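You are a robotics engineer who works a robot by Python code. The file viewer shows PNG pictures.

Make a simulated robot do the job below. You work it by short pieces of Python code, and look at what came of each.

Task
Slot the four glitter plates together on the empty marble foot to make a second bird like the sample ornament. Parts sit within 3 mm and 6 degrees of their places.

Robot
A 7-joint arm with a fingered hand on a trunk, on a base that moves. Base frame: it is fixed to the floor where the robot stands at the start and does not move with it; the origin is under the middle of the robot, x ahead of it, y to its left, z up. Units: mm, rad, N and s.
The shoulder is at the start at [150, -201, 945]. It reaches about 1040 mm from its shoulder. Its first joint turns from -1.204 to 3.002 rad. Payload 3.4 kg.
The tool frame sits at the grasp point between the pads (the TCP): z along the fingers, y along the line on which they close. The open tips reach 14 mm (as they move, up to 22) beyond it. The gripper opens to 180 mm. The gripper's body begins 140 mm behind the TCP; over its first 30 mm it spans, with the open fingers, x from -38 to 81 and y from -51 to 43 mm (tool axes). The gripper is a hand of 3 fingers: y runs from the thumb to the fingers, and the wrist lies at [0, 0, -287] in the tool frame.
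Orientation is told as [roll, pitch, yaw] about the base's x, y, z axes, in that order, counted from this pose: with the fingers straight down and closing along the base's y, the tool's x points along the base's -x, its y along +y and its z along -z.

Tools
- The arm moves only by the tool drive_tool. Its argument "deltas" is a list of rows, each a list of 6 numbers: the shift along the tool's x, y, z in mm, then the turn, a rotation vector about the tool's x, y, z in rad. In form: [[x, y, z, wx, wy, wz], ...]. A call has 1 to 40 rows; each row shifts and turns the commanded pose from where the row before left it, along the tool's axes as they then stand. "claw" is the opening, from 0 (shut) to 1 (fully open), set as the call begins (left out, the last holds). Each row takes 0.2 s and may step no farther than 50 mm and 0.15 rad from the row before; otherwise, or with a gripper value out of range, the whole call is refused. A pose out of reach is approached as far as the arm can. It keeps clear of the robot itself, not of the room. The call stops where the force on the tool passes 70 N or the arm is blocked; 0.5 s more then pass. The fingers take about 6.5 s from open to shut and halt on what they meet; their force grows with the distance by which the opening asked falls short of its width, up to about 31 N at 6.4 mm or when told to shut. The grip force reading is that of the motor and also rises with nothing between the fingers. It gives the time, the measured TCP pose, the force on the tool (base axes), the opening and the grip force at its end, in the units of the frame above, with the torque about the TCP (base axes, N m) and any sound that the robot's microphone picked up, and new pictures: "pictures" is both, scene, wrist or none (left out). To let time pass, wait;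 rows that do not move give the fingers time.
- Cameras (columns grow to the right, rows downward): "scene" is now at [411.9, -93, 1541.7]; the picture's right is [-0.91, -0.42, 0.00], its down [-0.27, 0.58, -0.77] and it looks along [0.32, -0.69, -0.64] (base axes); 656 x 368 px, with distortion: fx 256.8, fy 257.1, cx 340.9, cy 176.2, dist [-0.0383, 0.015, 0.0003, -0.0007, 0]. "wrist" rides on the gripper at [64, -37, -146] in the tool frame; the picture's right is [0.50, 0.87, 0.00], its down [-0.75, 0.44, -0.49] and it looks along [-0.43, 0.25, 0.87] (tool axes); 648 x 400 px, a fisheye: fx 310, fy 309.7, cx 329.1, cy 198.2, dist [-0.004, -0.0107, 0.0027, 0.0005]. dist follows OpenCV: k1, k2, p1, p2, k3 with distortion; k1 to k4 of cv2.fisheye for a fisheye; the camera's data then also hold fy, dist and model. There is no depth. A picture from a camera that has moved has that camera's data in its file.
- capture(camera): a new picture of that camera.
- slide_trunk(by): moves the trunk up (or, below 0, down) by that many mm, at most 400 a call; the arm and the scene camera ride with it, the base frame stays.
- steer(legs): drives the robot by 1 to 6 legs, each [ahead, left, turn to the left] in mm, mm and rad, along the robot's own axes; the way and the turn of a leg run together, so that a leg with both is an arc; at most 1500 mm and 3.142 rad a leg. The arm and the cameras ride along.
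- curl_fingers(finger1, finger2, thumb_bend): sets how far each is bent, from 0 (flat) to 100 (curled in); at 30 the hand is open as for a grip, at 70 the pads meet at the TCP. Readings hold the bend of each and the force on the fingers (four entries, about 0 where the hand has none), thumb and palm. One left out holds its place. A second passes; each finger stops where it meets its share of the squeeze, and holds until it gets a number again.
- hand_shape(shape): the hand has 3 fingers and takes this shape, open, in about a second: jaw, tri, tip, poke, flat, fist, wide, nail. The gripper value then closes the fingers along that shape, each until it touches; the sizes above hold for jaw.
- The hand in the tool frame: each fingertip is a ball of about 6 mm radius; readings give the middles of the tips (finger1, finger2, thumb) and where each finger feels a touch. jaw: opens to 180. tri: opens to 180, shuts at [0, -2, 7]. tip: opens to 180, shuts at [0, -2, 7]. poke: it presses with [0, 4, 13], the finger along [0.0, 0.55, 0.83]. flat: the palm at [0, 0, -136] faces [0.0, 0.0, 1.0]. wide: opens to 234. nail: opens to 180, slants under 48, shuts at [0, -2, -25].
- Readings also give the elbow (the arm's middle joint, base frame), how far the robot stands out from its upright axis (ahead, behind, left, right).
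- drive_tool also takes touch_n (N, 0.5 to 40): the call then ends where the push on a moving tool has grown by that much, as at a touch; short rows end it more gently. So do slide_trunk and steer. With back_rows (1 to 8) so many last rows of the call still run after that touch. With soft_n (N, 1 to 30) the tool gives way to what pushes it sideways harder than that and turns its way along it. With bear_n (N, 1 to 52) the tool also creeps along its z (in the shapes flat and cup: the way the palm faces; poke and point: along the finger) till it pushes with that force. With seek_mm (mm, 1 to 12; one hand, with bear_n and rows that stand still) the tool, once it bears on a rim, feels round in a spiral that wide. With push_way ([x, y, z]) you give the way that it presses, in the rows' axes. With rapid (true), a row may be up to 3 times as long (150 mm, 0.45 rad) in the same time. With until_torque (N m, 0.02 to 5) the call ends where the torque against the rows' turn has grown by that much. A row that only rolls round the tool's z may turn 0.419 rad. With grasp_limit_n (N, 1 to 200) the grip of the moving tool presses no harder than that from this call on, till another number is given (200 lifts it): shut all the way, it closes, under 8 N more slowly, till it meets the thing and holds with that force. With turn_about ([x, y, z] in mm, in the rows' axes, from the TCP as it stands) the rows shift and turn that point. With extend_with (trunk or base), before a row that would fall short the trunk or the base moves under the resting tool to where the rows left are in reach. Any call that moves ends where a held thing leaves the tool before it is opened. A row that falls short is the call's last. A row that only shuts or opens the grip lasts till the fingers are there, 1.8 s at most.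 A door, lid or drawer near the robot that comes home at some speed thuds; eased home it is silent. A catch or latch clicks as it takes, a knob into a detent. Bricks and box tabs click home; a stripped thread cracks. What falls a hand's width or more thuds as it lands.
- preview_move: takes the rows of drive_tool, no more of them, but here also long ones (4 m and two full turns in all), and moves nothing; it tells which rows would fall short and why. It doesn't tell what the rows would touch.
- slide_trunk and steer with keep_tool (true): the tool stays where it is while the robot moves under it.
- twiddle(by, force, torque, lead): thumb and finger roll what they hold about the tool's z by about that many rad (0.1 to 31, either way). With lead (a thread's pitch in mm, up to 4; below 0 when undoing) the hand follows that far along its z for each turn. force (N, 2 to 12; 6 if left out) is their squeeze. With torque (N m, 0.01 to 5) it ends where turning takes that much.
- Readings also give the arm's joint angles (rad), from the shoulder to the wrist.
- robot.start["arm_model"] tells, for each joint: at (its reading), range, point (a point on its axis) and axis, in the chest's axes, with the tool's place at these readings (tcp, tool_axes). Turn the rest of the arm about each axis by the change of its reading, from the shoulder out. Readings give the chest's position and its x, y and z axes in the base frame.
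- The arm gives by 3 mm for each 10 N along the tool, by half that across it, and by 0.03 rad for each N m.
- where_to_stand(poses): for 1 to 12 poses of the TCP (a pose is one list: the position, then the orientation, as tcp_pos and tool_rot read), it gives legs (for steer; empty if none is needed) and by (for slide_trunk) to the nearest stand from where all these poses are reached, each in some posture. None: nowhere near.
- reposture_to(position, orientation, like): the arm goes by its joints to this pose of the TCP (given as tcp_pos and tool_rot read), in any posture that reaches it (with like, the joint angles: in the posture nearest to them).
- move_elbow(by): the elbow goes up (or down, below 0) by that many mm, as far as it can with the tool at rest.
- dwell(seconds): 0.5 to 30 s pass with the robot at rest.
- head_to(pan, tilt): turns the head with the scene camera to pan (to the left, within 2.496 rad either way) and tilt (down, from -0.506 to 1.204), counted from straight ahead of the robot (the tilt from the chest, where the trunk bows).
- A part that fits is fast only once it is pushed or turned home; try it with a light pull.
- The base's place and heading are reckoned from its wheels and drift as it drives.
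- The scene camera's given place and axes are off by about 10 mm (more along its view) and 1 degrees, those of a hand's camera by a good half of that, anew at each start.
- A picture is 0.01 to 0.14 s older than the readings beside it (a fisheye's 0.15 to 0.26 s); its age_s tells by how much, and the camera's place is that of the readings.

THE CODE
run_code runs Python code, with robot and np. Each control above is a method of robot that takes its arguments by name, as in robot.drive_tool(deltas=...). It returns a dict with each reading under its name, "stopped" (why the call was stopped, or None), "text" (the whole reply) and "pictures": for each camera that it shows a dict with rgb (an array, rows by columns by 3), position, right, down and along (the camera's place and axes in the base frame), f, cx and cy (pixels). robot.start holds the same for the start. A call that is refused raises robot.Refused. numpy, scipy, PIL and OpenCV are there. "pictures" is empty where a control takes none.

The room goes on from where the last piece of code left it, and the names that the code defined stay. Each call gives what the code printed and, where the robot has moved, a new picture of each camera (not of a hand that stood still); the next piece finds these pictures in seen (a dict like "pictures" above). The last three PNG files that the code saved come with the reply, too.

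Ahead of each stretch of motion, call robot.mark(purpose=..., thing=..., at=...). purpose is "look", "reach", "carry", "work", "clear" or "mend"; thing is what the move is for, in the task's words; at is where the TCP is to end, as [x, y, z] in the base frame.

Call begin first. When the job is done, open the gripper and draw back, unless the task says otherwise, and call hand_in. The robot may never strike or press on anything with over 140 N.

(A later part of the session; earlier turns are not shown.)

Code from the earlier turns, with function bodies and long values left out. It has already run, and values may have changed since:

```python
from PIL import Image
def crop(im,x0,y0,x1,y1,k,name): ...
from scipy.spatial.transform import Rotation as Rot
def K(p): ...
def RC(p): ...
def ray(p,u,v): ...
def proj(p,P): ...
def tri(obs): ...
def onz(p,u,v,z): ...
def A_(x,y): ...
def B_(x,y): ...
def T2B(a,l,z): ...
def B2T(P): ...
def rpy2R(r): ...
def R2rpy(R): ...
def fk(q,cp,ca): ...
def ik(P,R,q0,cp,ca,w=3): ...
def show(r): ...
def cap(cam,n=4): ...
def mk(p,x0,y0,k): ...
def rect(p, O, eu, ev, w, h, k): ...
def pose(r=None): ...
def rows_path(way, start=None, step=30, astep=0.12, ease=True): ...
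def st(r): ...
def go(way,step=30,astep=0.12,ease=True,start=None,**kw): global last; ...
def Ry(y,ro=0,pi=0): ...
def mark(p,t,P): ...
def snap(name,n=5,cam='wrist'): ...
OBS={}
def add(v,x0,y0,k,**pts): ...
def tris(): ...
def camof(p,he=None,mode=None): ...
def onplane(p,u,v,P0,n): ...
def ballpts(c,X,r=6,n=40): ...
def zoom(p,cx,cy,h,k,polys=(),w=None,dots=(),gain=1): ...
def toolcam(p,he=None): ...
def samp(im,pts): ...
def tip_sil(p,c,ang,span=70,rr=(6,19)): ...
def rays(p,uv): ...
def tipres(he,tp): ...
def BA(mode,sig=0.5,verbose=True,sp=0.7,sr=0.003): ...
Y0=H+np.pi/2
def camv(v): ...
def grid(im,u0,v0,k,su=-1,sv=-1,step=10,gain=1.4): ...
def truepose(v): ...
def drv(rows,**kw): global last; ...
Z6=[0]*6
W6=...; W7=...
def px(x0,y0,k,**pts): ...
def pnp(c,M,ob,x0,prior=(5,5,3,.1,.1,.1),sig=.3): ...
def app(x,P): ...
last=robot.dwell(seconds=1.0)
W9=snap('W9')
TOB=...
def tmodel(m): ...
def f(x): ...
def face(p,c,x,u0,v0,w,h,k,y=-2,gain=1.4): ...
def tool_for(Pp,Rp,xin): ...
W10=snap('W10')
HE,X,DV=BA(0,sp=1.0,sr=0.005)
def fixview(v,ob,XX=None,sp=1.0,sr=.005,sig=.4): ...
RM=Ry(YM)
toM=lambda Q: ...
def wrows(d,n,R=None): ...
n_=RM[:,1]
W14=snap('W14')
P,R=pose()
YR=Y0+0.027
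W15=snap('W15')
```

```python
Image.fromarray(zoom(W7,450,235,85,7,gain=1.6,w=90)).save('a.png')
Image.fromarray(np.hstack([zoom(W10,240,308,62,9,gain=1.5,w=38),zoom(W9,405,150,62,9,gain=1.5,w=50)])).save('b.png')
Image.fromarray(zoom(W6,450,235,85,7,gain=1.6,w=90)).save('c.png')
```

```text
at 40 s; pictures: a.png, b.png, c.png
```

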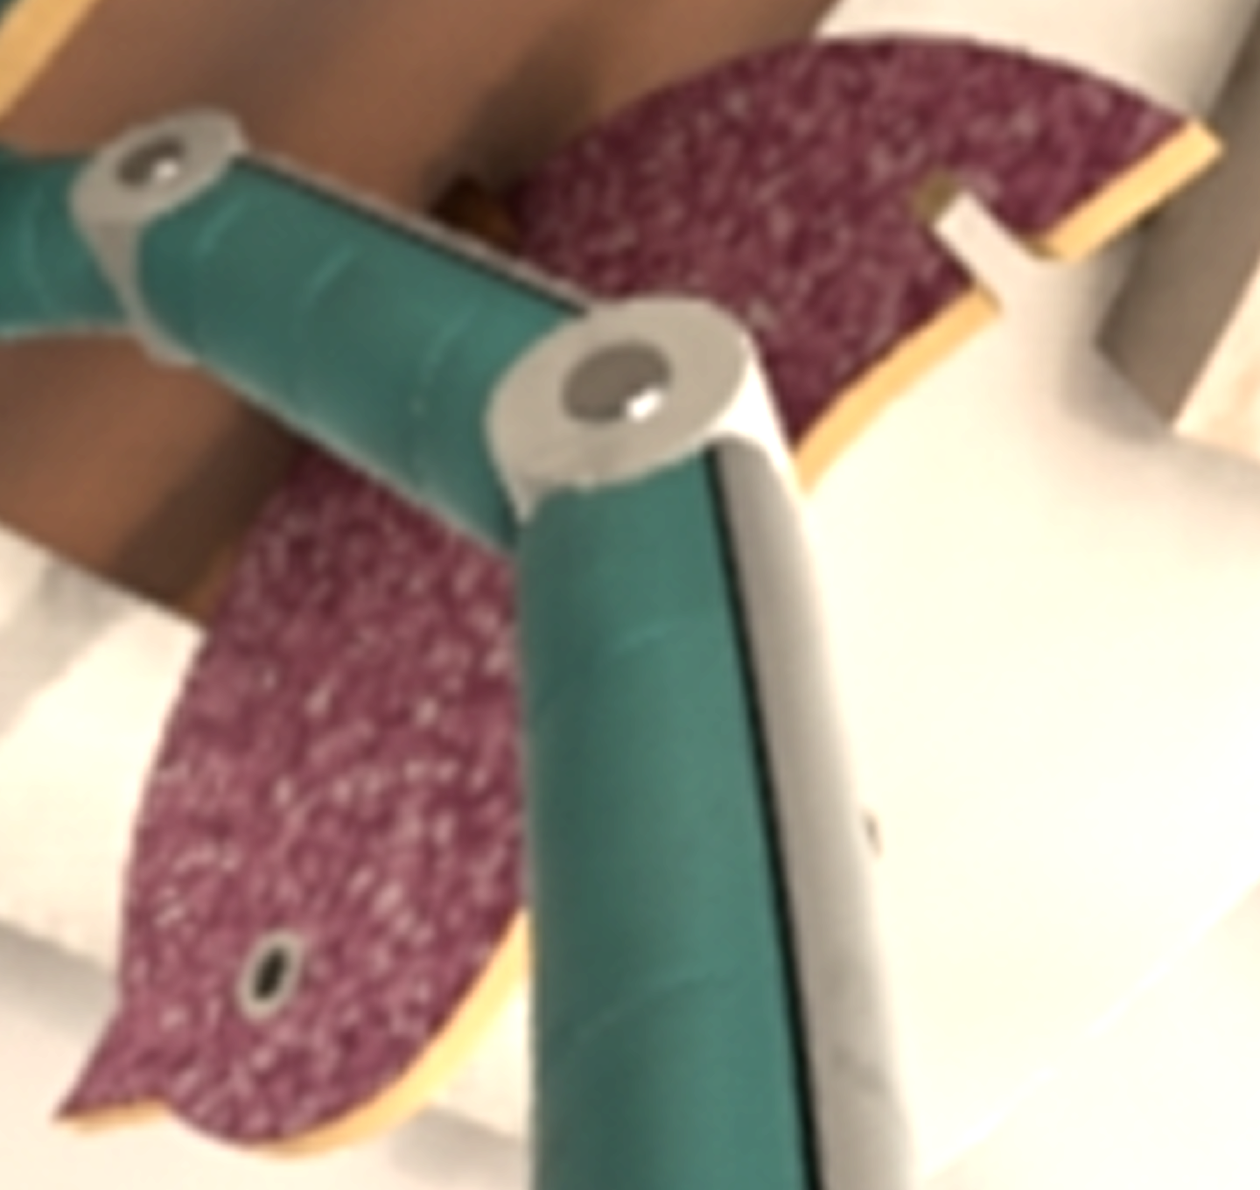

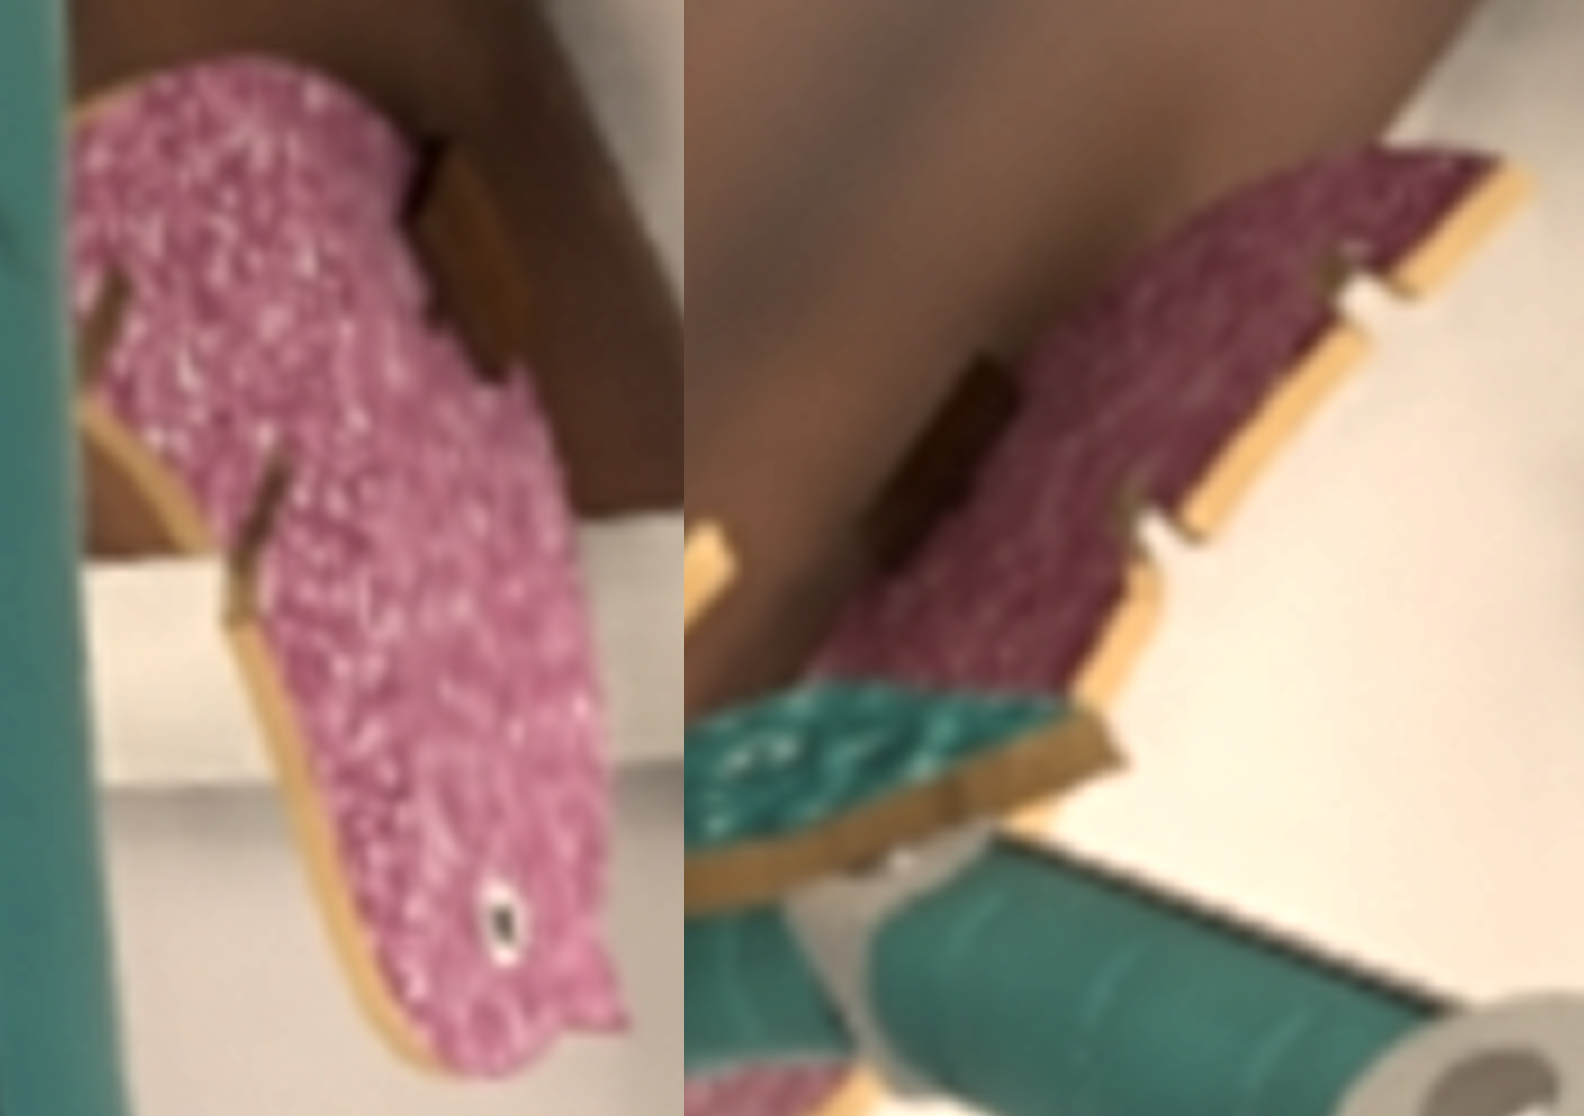

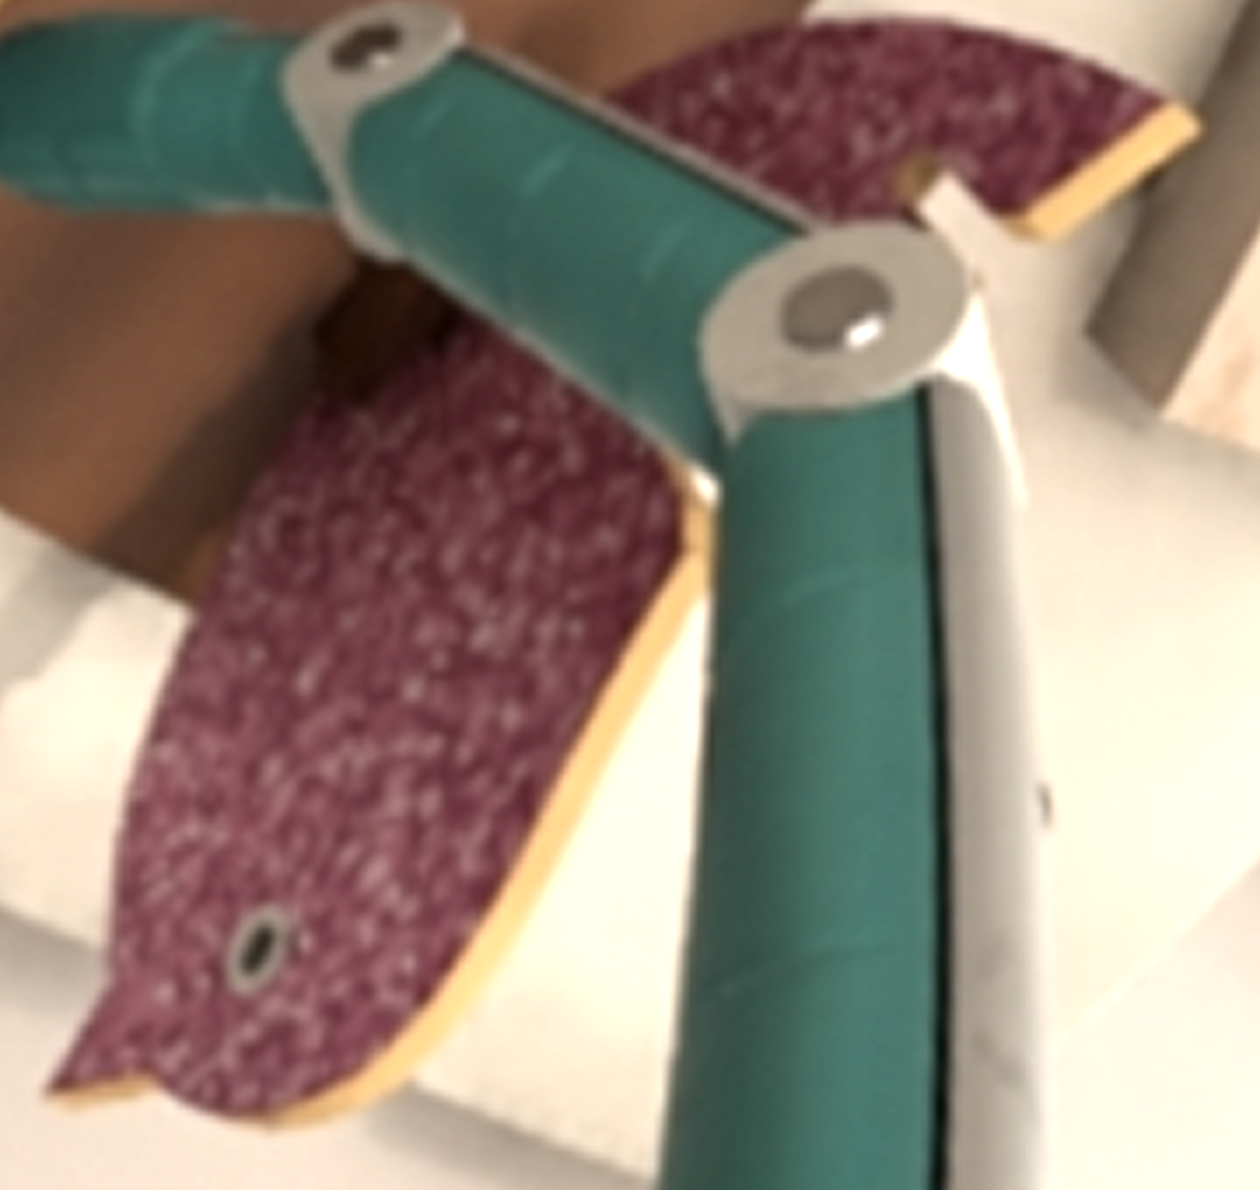

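```python
add('W7',360,150,7,tail=(1207,134),tsA=(1055,250),tsB=(988,298),beak=(62,1127),eyeB=(271,972),mFL=(1172,428))
add('W6',360,150,7,tail=(1189,114),tsA=(1036,229),wsB=(697,558),beak=(52,1103),eyeB=(259,947),mFL=(1160,412))
for n,uv in TOB['W6'].items():OBS[n]['W6']=uv
add('W9',279,88,9,tail=(1522,166),tsA=(1409,287),tsB=(1358,333),wsA=(1196,530),wsB=(1142,578))
add('W9',245,30,7,beak=(710,1361))
add('W10',202,246,9,tsB=(84,405),wsB=(234,625),beak=(628,1030),eye=(503,924))
add('W15',245,55,6,tail=(898,42),tsA=(805,160),tsB=(768,205),wsA=(638,396),wsB=(596,452),beak=(215,1009),eyeB=(322,836))
add('W5',440,0,5,tsA=(254,801),tsB=(214,836));add('W5',100,0,4,eyeB=(1189,1029));add('W4',170,0,4,eyeB=(845,880),tsA=(1130,535),tsB=(1105,560))
add('W15',400,20,6,mtL=(600,393),mtR=(1064,651),mfL=(510,378),mpL=(826,508),mpR=(943,580),mFL=(275,715),mNR=(934,197),mNL=(680,857))
add('W14',225,65,6,mtR=(1005,527),mtL=(43,887),mpR=(619,690),mpL=(339,794),mfR=(767,478),mfL=(377,642),mFR=(36,208),mFL=(459,1107),mNL=(1074,897))
del OBS['mNL']['W10']
import time;t0=time.time()
HE,X,DV2=BA(0,sp=1.0,sr=0.006);DV.update(DV2);TC=toolcam(W7);print(time.time()-t0)
```

```text
mode 0 cost 99.9 he [ 3.236 -3.611 -3.988] [ -1.358  11.999 -12.071] sd [0.78  0.636 1.569 3.063 2.545 1.347] tips [-0.183 -0.916  0.021  0.747 -0.099  0.302  0.418]
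  W1 [-0.5  0.4  0. ] [-2.3  1.2  3.8] rms 0.49
  W2 [-0.4  0.3 -0.4] [-3.   0.1  1.8] rms 0.43
  W3 [ 0.  -0.1 -1.6] [ 1.6  6.8 -4.8] rms 0.38
  W4 [-1.2 -1.5  0.7] [ -2.1   1.5 -18. ] rms 0.37
  W5 [ 0.1 -0.7  2.3] [ 1.9 -0.7 -1.6] rms 0.33
  W6 [0.8 1.3 1. ] [2.6 0.8 1.3] rms 0.31
  W7 [ 1.4  1.  -1.5] [-0.8 -0.1 -0.7] rms 0.15
  W9 [ 0.2  1.3 -0.2] [ 3.6 -0.   3.2] rms 0.53
  W10 [ 0.7 -0.5  0.8] [-2.3  2.6  2.5] rms 0.36
  W14 [ 0.6 -1.  -1.4] [-2.5  0.   3.2] rms 0.18
  W15 [-1.9 -0.8  0.3] [ 0.6  4.3 -3.7] rms 0.34
slotN [929.2 210.7 818.3] W1[ 0.7 -0.5] W2[0.6 0.2] W3[-0.3 -0. ] W4[ 0.1 -0.2] W5[ 0.1 -0.4] W10[-0.2  0.1]
slotF [958.  219.4 818.2] W1[-0.5  0.7] W2[-0.2 -0.8] W3[0.4 0.4] W4[ 0.  -0.5] W5[-0.  -0.1] W10[0.3 0.5]
rackFL [1033.4  374.4  806. ] W1[-0.2  0.7] W2[-0.2  0.2] W3[-0.1 -0.8] W10[1.2 0.2]
rackFR [1038.   139.2  797.9] W1[ 0.2 -1. ] W2[-0.2 -0.1] W3[0.  0.4] W10[-0.4  0. ]
mNR [922.8 145.7 817.6] W1[0.2 0.1] W2[0.2 0.5] W3[-0.3 -0.3] W4[-0.2  0.9] W5[-0.1 -0.5] W10[ 0.2 -0.3] W15[ 0.3 -0.1]
mFR [998.8 170.1 818. ] W1[-0.7  0.2] W2[-0.6 -0.7] W3[ 0.  -0.1] W4[0.1 0.5] W5[-0.1  0.3] W10[-0.2 -0. ] W14[0.2 0.4]
mFL [964.  284.4 816.9] W1[-0.1  0.1] W2[0.7 0.3] W4[ 0.  -0.3] W5[-0.4 -0.1] W7[0.  0.1] W6[-0.   0.5] W15[ 0.2 -0.4] W14[-0.1 -0.3]
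beak [1052.6  408.3  860.5] W1[ 0.1 -0.4] W2[-0.4 -0. ] W4[-1.1  0.6] W5[-1.3  0.1] W10[-0.4 -0.1] W7[ 0.3 -0.2] W6[ 0.5 -0.1] W9[ 0.3 -0.2] W15[0.4 0.4]
tealR [1134.9  296.2  877.1] W1[-0.2 -0.6] W2[-0.7 -0.4] W3[-1.  -0.1] W4[0.1 0.5] W5[0.2 0.4] W6[-0.2  0. ]
navyL [1134.8  260.4  860.5] W1[0.5 0.9] W2[0.6 1. ] W3[ 0.2 -0.6] W4[-0.2 -0.1] W5[ 0.1 -0.6] W10[ 0.6 -0. ]
eye [1051.4  372.4  869.7] W1[0.2 0.1] W2[-0.1 -0.1] W10[ 0. -0.]
mNL [887.5 260.3 817.1] W3[0.1 0.3] W4[ 0.1 -0.3] W5[ 0.7 -0.2] W15[-0.7  0.1] W14[0.1 0. ]
tealL [1133.   383.4  877.1] W3[-0.1 -0.4] W1[-0.7 -0.5] W4[ 0.3 -0.1] W5[-0.4 -0.1] W6[0.  0.6]
tail [1056.2  262.2  885.9] W2[ 0.1 -0.3] W4[0.6 0.1] W5[-0.1  0.1] W7[ 0.1 -0.1] W6[-0.2  0.3] W9[-0.1 -0.1] W15[-0.2 -0.4]
sm1 [1271.1  219.8  811.9] W3[0.1 0. ] W2[0.2 0.4] W1[-0.   0.1] W10[-0.1 -0.5]
sm2 [1204.   266.   816.5] W3[ 0.6 -0.2] W2[0.1 0.2] W1[-0.3 -0.3] W4[-0.6 -0.3] W5[0.2 0. ] W10[-0.1  0.5]
swL [1210.2  318.7  935.4] W1[1.  0.6] W2[ 0.8 -0.1] W4[-0.1 -0.3] W5[ 0.  -0.1] W10[0.1 0.1]
footR [1134.3  315.9  819. ] W1[ 0.1 -0.1] W2[-0.4  0. ] W3[-0.2 -0.3] W4[0.4 0.4] W5[0.1 0.4] W6[-0.4 -0.3]
prR [1134.2  328.2  882.5] W2[ 0.4 -0. ] W3[-0.2  0.6] W4[ 0.4 -0.1] W5[-0.   0.2] W6[-0.1 -0.4]
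prL [1133.8  351.2  883.5] W2[-0.6 -0.2] W3[0.3 0.5] W4[-0.3  0.2] W5[ 0.  -0.3] W6[0.1 0. ]
footL [1133.8  362.2  822.3] W3[0.2 0.4] W4[ 0.4 -0.2] W5[-0.1 -0.1] W6[-0.2 -0. ]
tsA [1055.1  276.9  879.3] W7[-0.1 -0.1] W6[-0.1  0.3] W9[-0.1 -0.5] W15[ 0.5 -0.3] W5[0.2 0.3] W4[-0.5  0.1]
tsB [1054.9  283.6  876.6] W7[-0.2  0.1] W9[-0.1  0. ] W10[-0.6 -0.3] W15[0.1 0.6] W5[ 0.3 -0. ] W4[-0.1 -0.3]
eyeB [1055.3  373.6  868.5] W7[-0.3 -0. ] W6[-0.   0.1] W15[ 0.2 -0.2] W5[-0.   0.2] W4[ 0.2 -0.1]
wsB [1055.2  315.7  874.4] W6[ 0.5 -0.6] W9[0.  1.8] W10[ 0.  -0.1] W15[-0.7  0.1]
wsA [1054.3  308.   873.2] W9[-0.1  0.1] W15[ 0.  -0.1]
mtL [985.8 228.2 874.9] W15[ 0.  -0.1] W14[0. 0.]
mtR [901.9 202.1 875.8] W15[-0.   0.3] W14[-0.1 -0.1]
mfL [966.  223.4 817.6] W15[-0.1  0.9] W14[-0.3 -0.4]
mpL [955.5 218.8 881.7] W15[ 0.  -0.1] W14[0.  0.1]
mpR [932.5 212.1 880.5] W15[ 0.  -0.1] W14[0.  0.1]
4.5189807415008545
at 40 s; pictures: none, as the robot has not moved
```

```python
YR=Y0+0.022;RR=Ry(YR)
OP=T2B(1054.2,335,800)   # provisional body origin
toP=lambda Q:(np.array(Q)-OP)@RR
for n in('tail','tsA','tsB','wsA','wsB','eye','eyeB','beak'):print(n,toP(X[n]).round(1))
def wface(v,O,Rm,u0,v0,w,h,k,y,gain=1.7): return grid(rect(camv(v) if isinstance(v,str) else v,O+Rm@[u0,y,v0],Rm[:,0],Rm[:,2],w,h,k),u0,v0,k,1,1,gain=gain)
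ims=[wface(v,OP,RR,-80,-100,160,110,5,y) for v,y in(('W10',2),('W14',2),('W9',-2),('W6',-2))]
Image.fromarray(np.vstack([np.hstack(ims[:2]),np.hstack(ims[2:])])).save('a.png')
# start views, aligned on eye/beak/tail
```

```text
tail [ 72.8  -0.4 -85.9]
tsA [ 58.1   0.3 -79.3]
tsB [ 51.5   0.4 -76.6]
wsA [ 27.    0.5 -73.2]
wsB [ 19.4  -0.6 -74.4]
eye [-37.4   1.9 -69.7]
eyeB [-38.5  -2.  -68.5]
beak [-73.4  -0.  -60.5]
at 40 s; pictures: a.png
```

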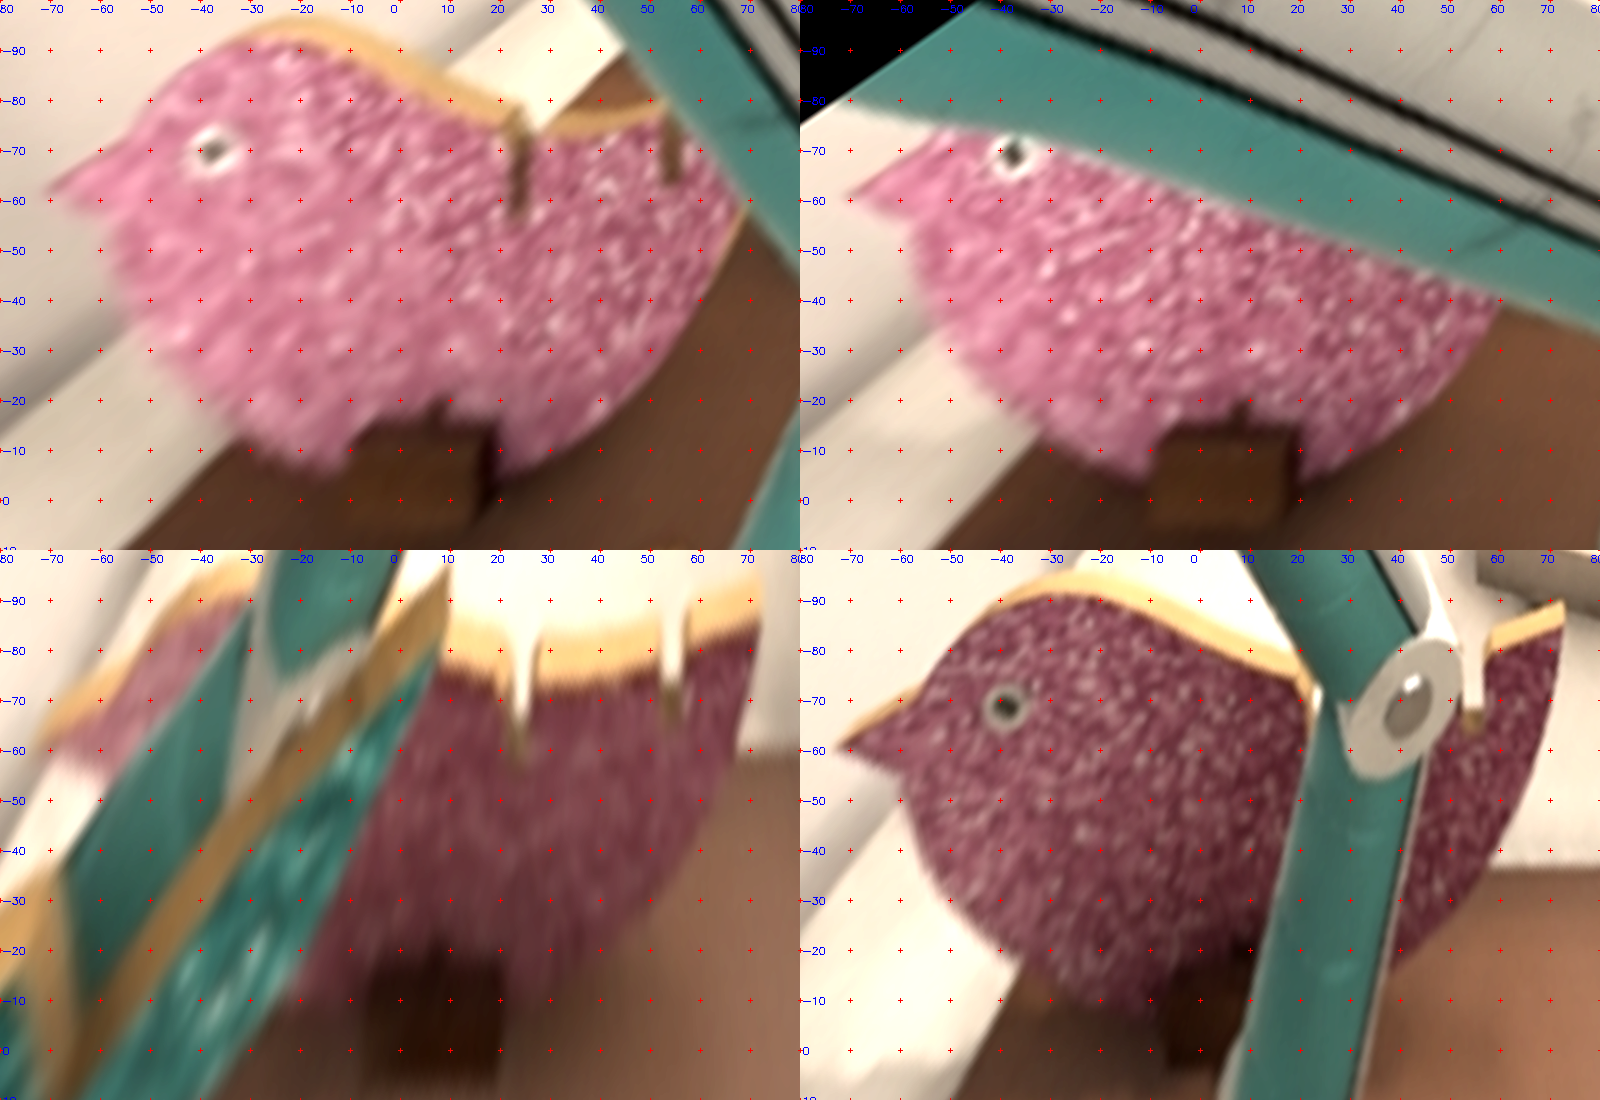

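```python
print(last['bend'])
PM={'tail':(65.1,0,-83.9),'tsA':(50.4,0,-77.3),'tsB':(43.6,0,-74.8),'wsA':(19.6,0,-70.9),'wsB':(12.1,0,-72.1),'eyeB':(-46,-2,-66.8),'beak':(-80.9,0,-58.6)}
Pg=OP+RR@[0,0.3,-57-7]
mark('reach','pink glitter plate (body)',Pg)
go([(Pg+[0,0,30],RR),(Pg,RR)],start=truepose('W15'),step=12,grasp_limit_n=12)
W16=snap('W16');print(last['bend'])
Image.fromarray(zoom(W16,340,165,125,6,gain=1.4,w=100)).save('a.png')
```

```text
[61.0, 61.0, 61.0]
stop: None t 42.0 T [1055.8  335.7  863.4] rot [-0.001, 0.0, 0.824] F [-1.1 -0.3  0. ] M [ 0.02 -0.02  0.03] w 40.0 ff 0.1 [0.1, 0.1, 0.0, 0.1, 0.1, 0.0] tips [[23.7, 12.8, 6.1], [-22.7, 12.5, 7.0], [0.0, -26.2, 6.3]] q [2.414, -0.119, -1.487, 1.276, -1.215, 1.712, 1.401]
[61.0, 61.0, 61.0]
at 42 s; pictures: scene, wrist, a.png
```

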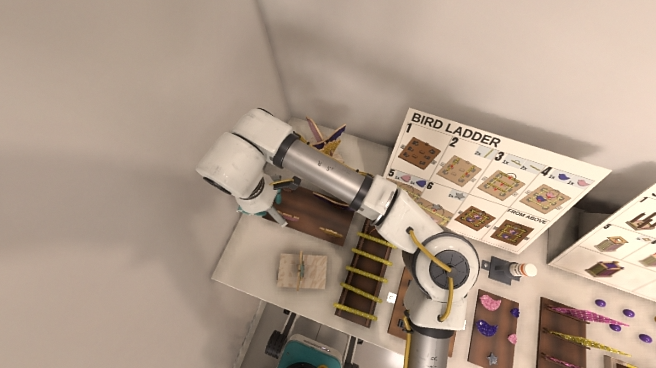

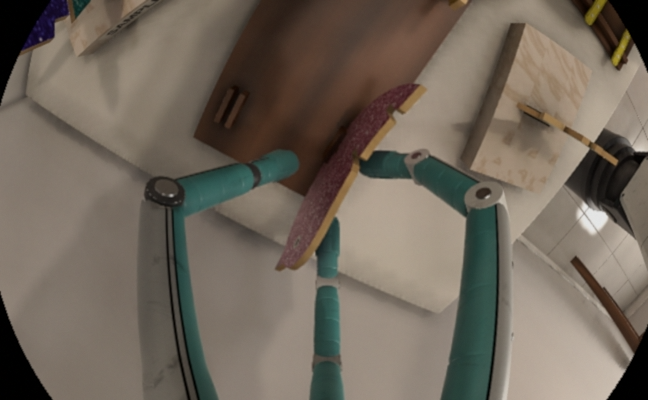

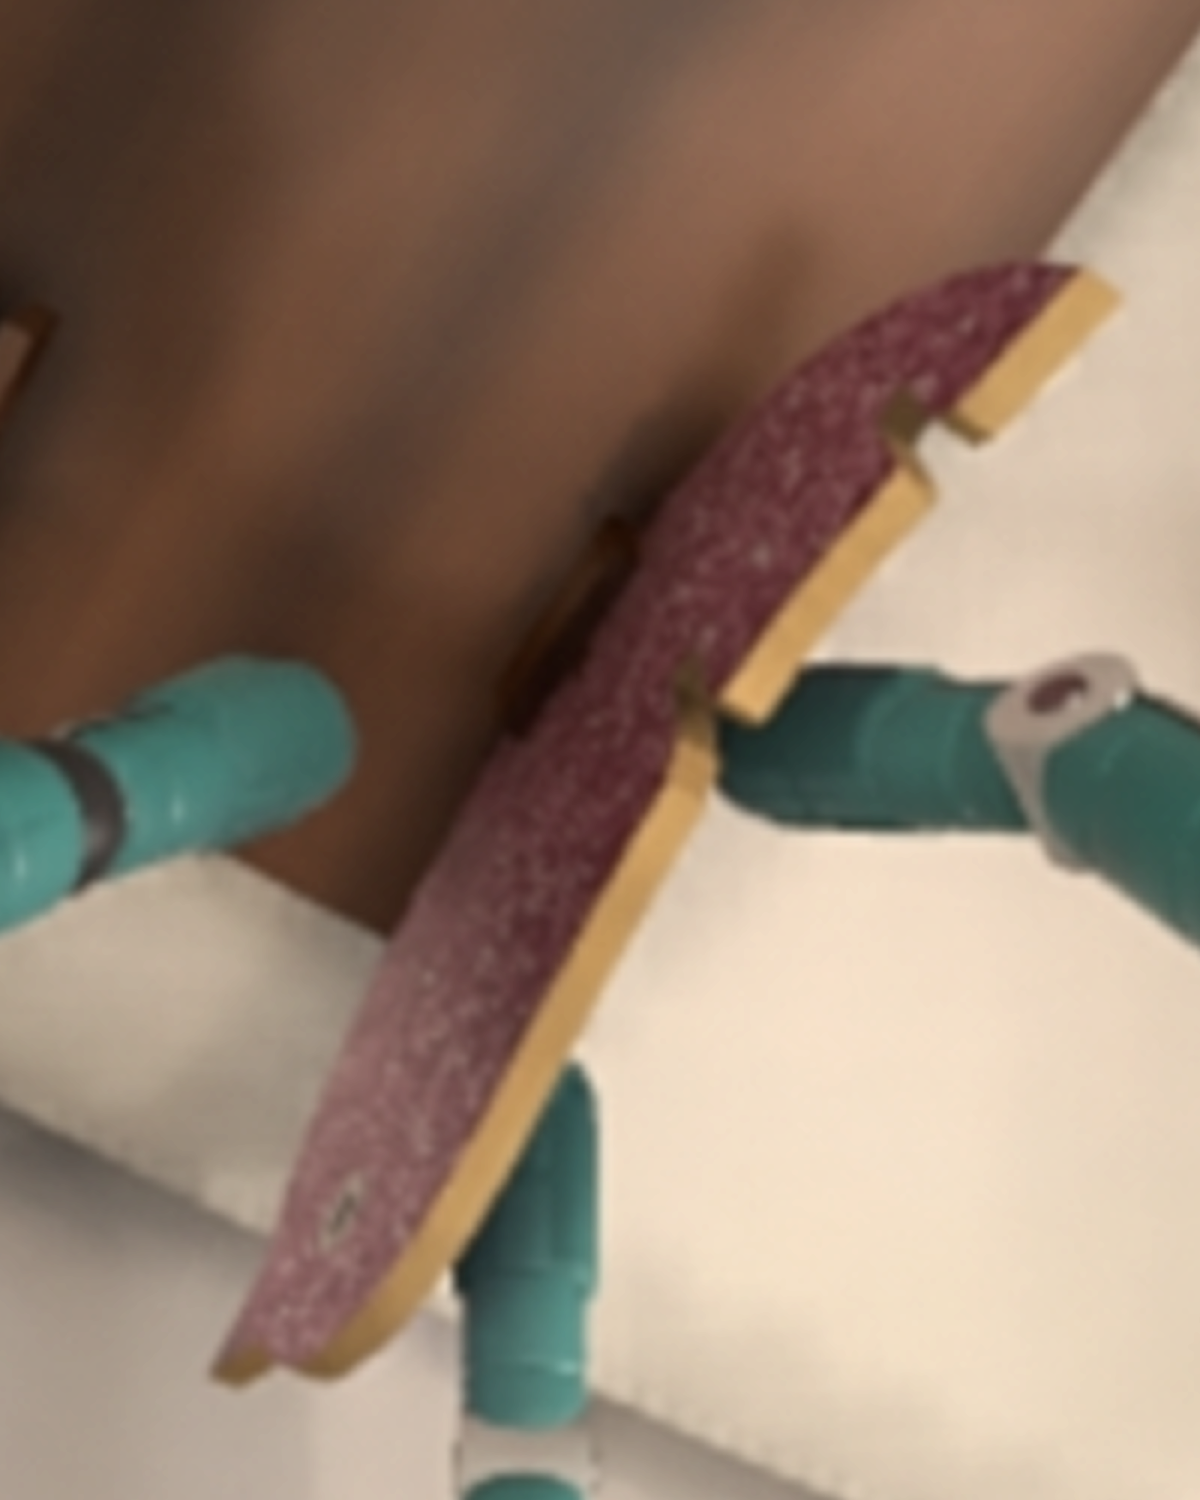

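```python
ob16=px(240,40,6,tail=(1103,279),tsA=(974,421),tsB=(918,480),wsA=(741,713),wsB=(687,792),eyeB=(343,1213),beak=(222,1382))
for n,uv in ob16.items():OBS[n]['W16']=uv
del OBS['wsB']['W9']
HE,X,DV2=BA(0,sp=1.0,sr=0.006,verbose=False);DV.update(DV2);TC=toolcam(W7)
for n in('tail','tsA','tsB','wsA','wsB','eye','eyeB','beak'):print(n,toP(X[n]).round(1))
P,R=truepose('W16');OB=OP+RR@[7.7,0,-2]
x16=np.r_[R.T@(OB-P),Rot.from_matrix(R.T@RR).as_rotvec()];print(x16,app(x16,[-7.7,0,-55]))
x=pnp(TC,PM,ob16,x16);print(app(x,[-7.7,0,-55]))
```

```text
mode 0 cost 100.3 he [ 3.375 -3.639 -4.354] [ -0.99   12.064 -12.047] sd [0.756 0.621 1.511 3.031 2.527 1.339] tips [-0.173 -0.711  0.035  0.821 -0.095  0.357  0.42 ]
  W1 [-0.5  0.3  0. ] [-2.7  1.   3.8] rms 0.49
  W2 [-0.4  0.3 -0.4] [-3.6  0.   1.9] rms 0.43
  W3 [-0.  -0.1 -1.7] [ 1.2  6.9 -4.8] rms 0.38
  W4 [-1.3 -1.5  0.5] [ -2.6   1.5 -18.1] rms 0.38
  W5 [-0.  -0.7  2.1] [ 1.2 -0.8 -1.6] rms 0.33
  W6 [0.6 1.2 0.8] [1.6 0.8 1. ] rms 0.32
  W7 [ 1.3  0.9 -1.8] [-1.5 -0.1 -1.1] rms 0.15
  W9 [ 0.1  1.1 -0.4] [ 3.1 -0.6  2.5] rms 0.2
  W10 [ 0.6 -0.5  0.7] [-3.2  2.8  2.5] rms 0.38
  W14 [ 0.5 -1.1 -1.6] [-2.8  0.1  3.2] rms 0.18
  W15 [-2.1 -0.9  0.1] [ 0.1  4.2 -3.7] rms 0.32
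  W16 [0.9 0.5 1.6] [4.7 1.5 1.9] rms 0.24
tail [ 73.   -0.2 -86. ]
tsA [ 58.3   0.3 -79.6]
tsB [ 51.7   0.4 -76.8]
wsA [ 27.1   0.6 -72.7]
wsB [ 19.4  -0.2 -74.6]
eye [-37.3   2.  -69.7]
eyeB [-38.4  -1.9 -68.5]
beak [-73.2   0.  -60.4]
[ 9.106  2.574 62.927  0.     0.005  0.01 ] [1.143 2.517 7.964]
pose [10.557  6.571 61.366 -0.06   0.02   0.015] sd [0.48  1.556 0.508 0.022 0.005 0.004] res [ 0.5 -0.4 -0.3  0.2 -0.3  1.  -0.3 -0.2  0.3 -0.7 -0.2  0.1  0.3  0.1]
[1.761 3.146 6.638]
at 42 s; pictures: none, as the robot has not moved
```

```python
PM={n:tuple(toP(X[n])-[7.7,0,-2]) for n in PM}
drv([[0.5,3.0,0.5,0,0,0.008]])
last=robot.curl_fingers(finger1=66.5,finger2=66.5,thumb_bend=72);st(last);print(last['text'])
W17=snap('W17')
Image.fromarray(zoom(W17,340,165,125,6,gain=1.4,w=100)).save('a.png')
```

```text
stop: None t 42.5 T [1053.9  335.1  865. ] rot [0.002, -0.001, 0.813] F [-0.9  0.6  0.9] M [ 0.01 -0.01 -0.01] w 40.0 ff 0.0 [0.0, 0.1, 0.1, 0.1, 0.0, 0.1] tips [[23.7, 12.8, 6.1], [-22.7, 12.5, 7.0], [0.0, -26.2, 6.3]] q [2.414, -0.115, -1.485, 1.288, -1.213, 1.71, 1.419]
stop: None t 43.9 T [1054.1  335.   865.1] rot [0.0, -0.001, 0.814] F [ 0.2 -0.2  1.1] M [ 0.01 -0.01  0.03] w 4.2 ff 2.8 [1.3, 1.2, 0.0, 0.1, 3.4, 0.1] tips [[13.6, 8.1, 6.9], [-14.6, 9.2, 6.7], [-0.1, -5.2, 7.1]] q [2.414, -0.115, -1.485, 1.286, -1.213, 1.71, 1.417]
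t: 43.9
tcp_pos: [986.5, -500.2, 865.1]
tool_rot: [0.0, -0.001, 0.814]
force: [0.0, -0.3, 1.1]
mean force: [0.04, 0.02, -0.09]
torque: [0.0, -0.02, 0.03]
grip_width: 4.2
finger_force: 2.8
shape: fingers
bend: [66.0, 66.0, 71.0]
finger forces: [1.3, 1.2, 0.0, 0.1, 3.4, 0.1]
fingertips: [[13.6, 8.1, 6.9], [-14.6, 9.2, 6.7], [-0.1, -5.2, 7.1]]
touch: [[12.6, 3.9, 6.9], [-12.9, 3.6, 7.1], [0.0, -0.1, 7.3]]
joint angles: [2.414, -0.115, -1.485, 1.286, -1.213, 1.71, 1.417]
elbow: [728.0, -739.7, 1096.1]
trunk travel left (down, up): [-62.0, 480.0]
robot x, y, heading: [465.2, -297.7, -0.78]
stands out: [622.0, 281.0, 287.0, 267.0]
chest position: [558.2, -395.7, 955.6]
chest axes: [[0.6365, -0.6316, -0.4428], [0.7046, 0.7096, 0.0008], [0.3137, -0.3125, 0.8966]]
head pan, tilt: [0.353, 1.199]
at 44 s; pictures: scene, wrist, a.png
```

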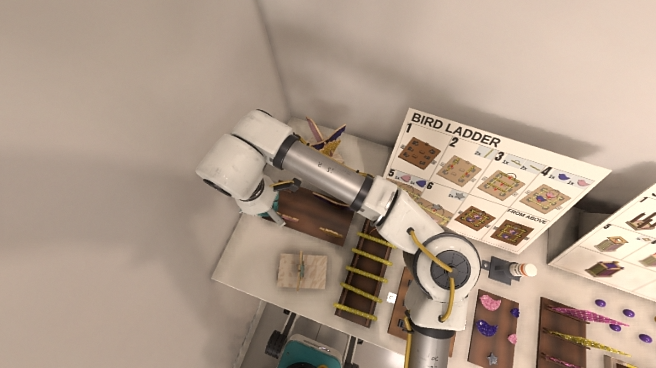

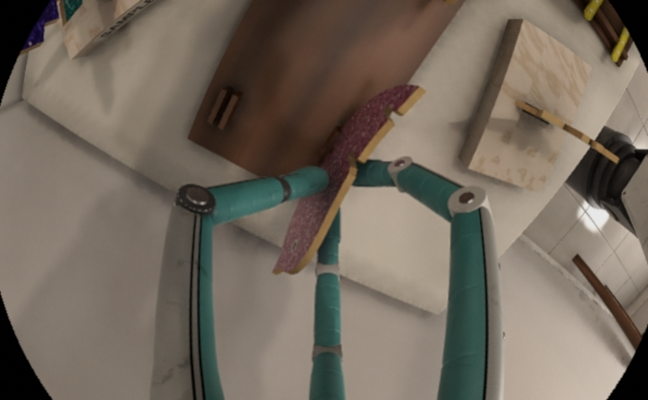

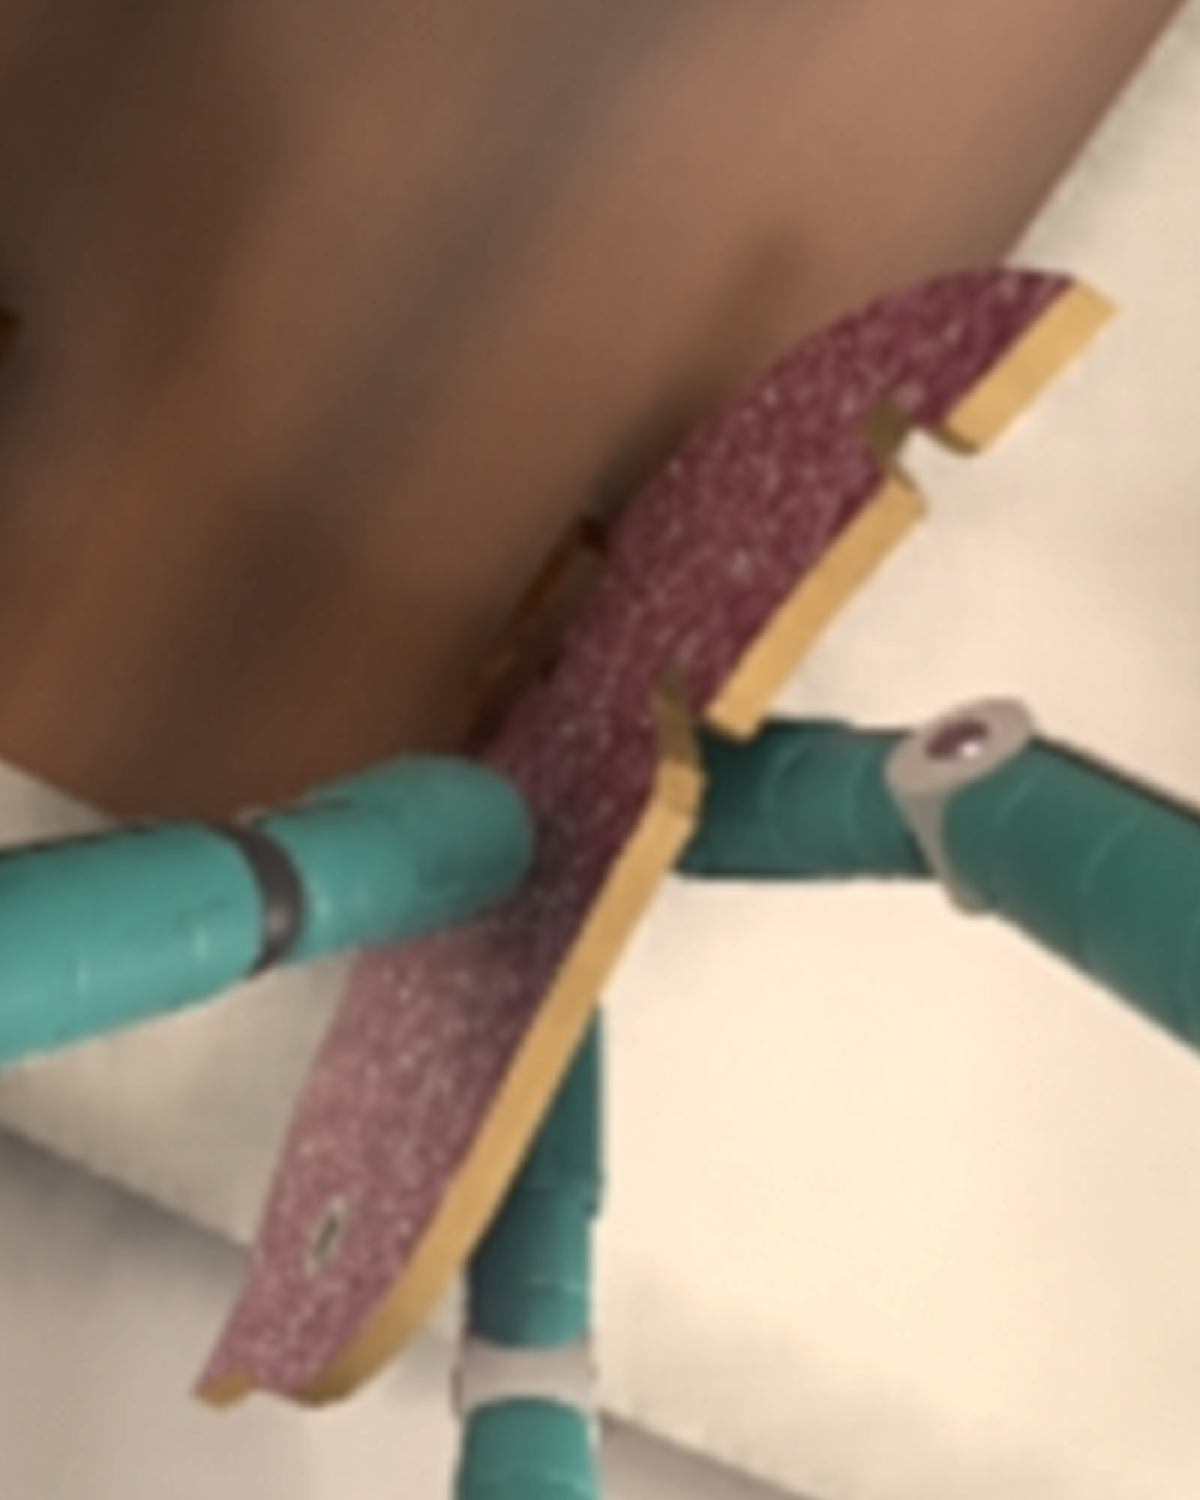

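```python
last=robot.curl_fingers(finger1=68.5,finger2=68.5,thumb_bend=74);st(last);print(last['bend'],last['touch'])
W18=snap('W18')
Image.fromarray(zoom(W18,340,165,125,6,gain=1.4,w=100)).save('a.png')
```

```text
stop: None t 44.8 T [1053.7  335.2  865. ] rot [0.002, -0.001, 0.814] F [-0.9 -0.3  0.2] M [0.02 0.04 0.01] w 1.8 ff 10.6 [5.6, 5.8, 0.0, 0.0, 10.4, 0.0] tips [[11.6, 6.8, 7.7], [-12.3, 5.4, 7.6], [-0.1, -5.2, 7.1]] q [2.414, -0.115, -1.485, 1.286, -1.211, 1.71, 1.417]
[67.0, 67.0, 71.0] [[12.0, 1.7, 8.4], [-12.0, 1.7, 7.9], [-0.4, -2.1, 6.5]]
at 45 s; pictures: scene, wrist, a.png
```

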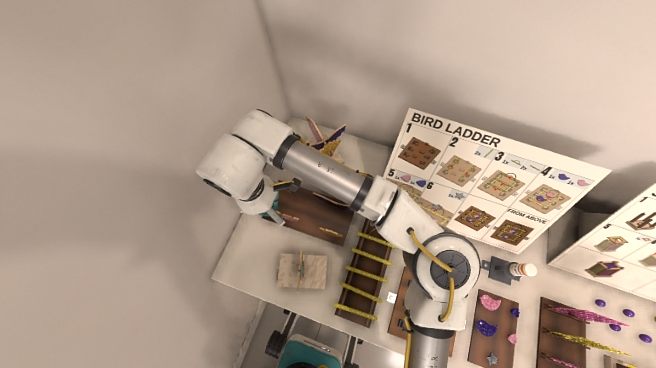

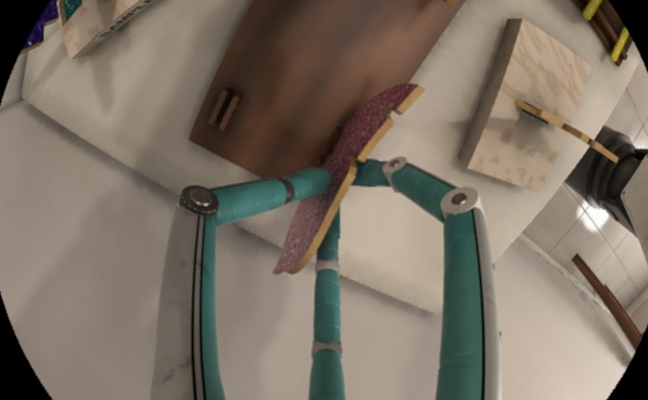

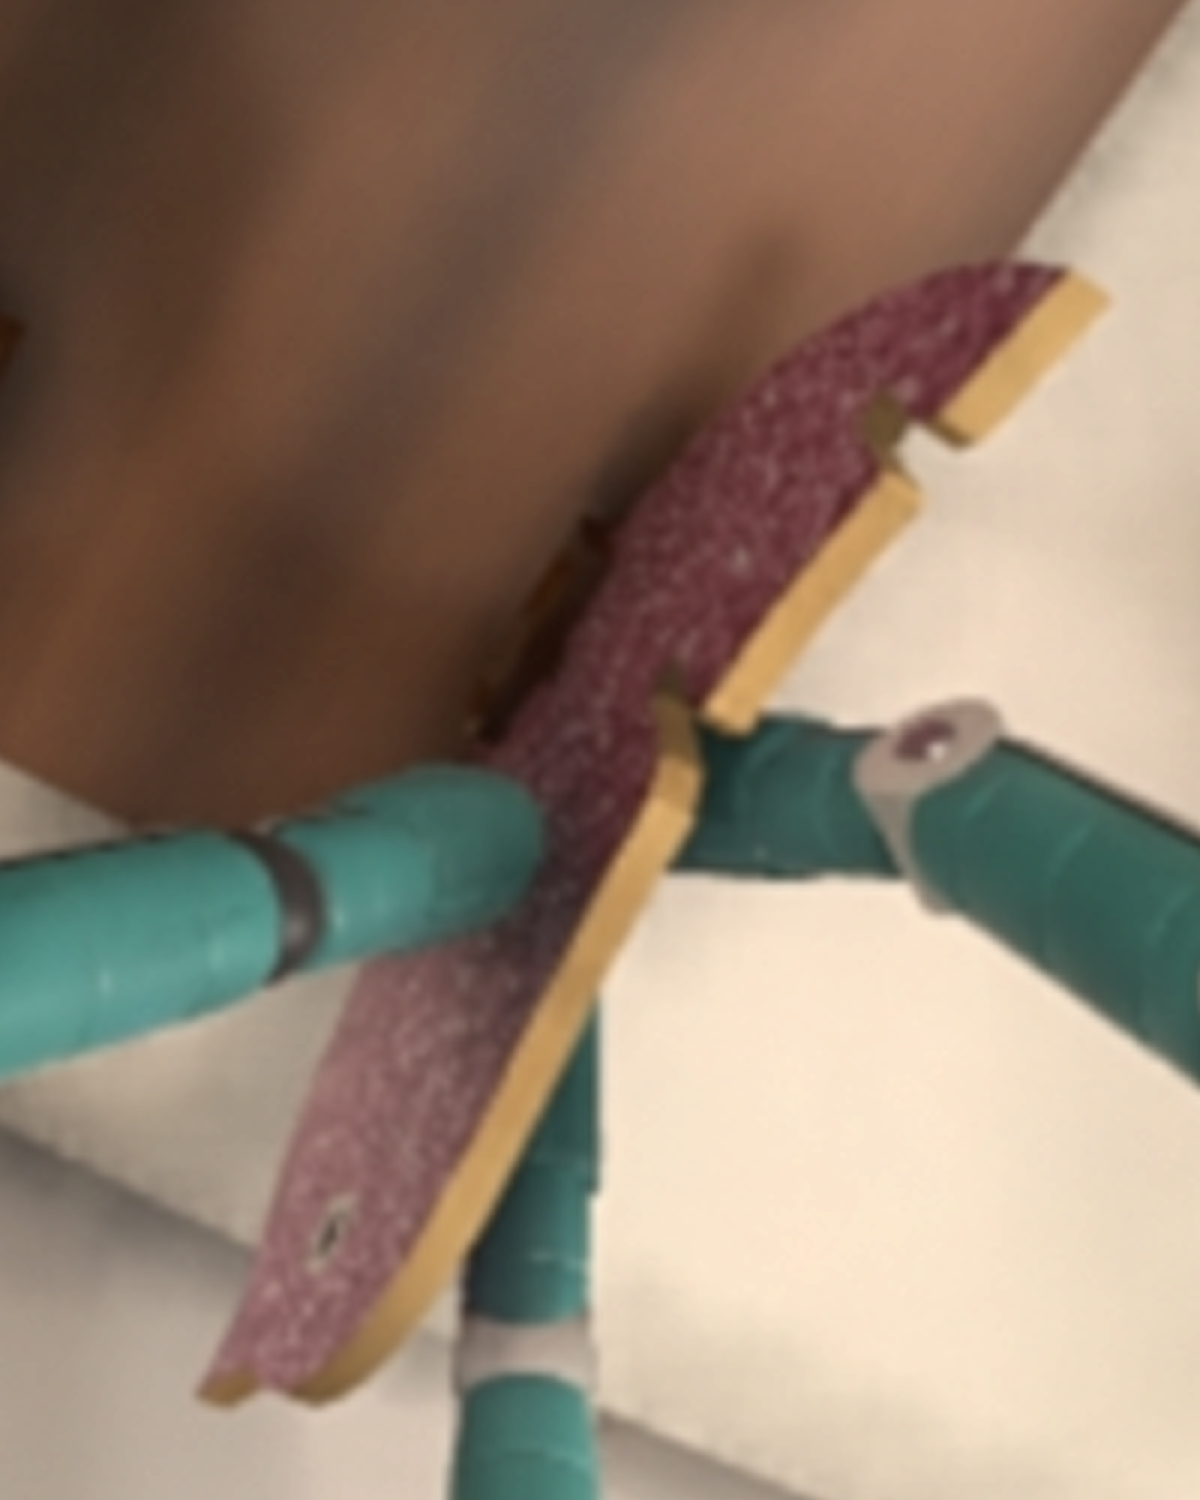

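```python
mark('carry','pink glitter plate (body)',T2B(941,223,908))
drv([[0,0,-4,0,0,0],[0,0,-7,0,0,0],[0,0,-9,0,0,0],[0,0,-15,0,0,0],[3,3,-22,0,0,0],[8,8,-24,0,0,0],[8,8,-16,0,0,0]])
W19=snap('W19');print(last['touch'])
Image.fromarray(zoom(W19,340,165,125,6,gain=1.4,w=100)).save('a.png')
```

```text
stop: None t 46.9 T [1033.6  316.5  959.3] rot [0.0, -0.001, 0.814] F [-0.4  0.3 -1. ] M [-0.   -0.01  0.01] w 2.0 ff 10.7 [5.2, 5.5, 0.0, 0.0, 10.8, 0.0] tips [[12.2, 6.0, 8.2], [-12.3, 5.4, 7.6], [-0.1, -5.2, 7.1]] q [2.56, -0.093, -1.426, 1.222, -1.087, 1.819, 1.389]
[[12.3, 2.6, 7.1], [-12.2, 2.4, 8.5], [0.9, -1.6, 7.7]]
at 47 s; pictures: scene, wrist, a.png
```

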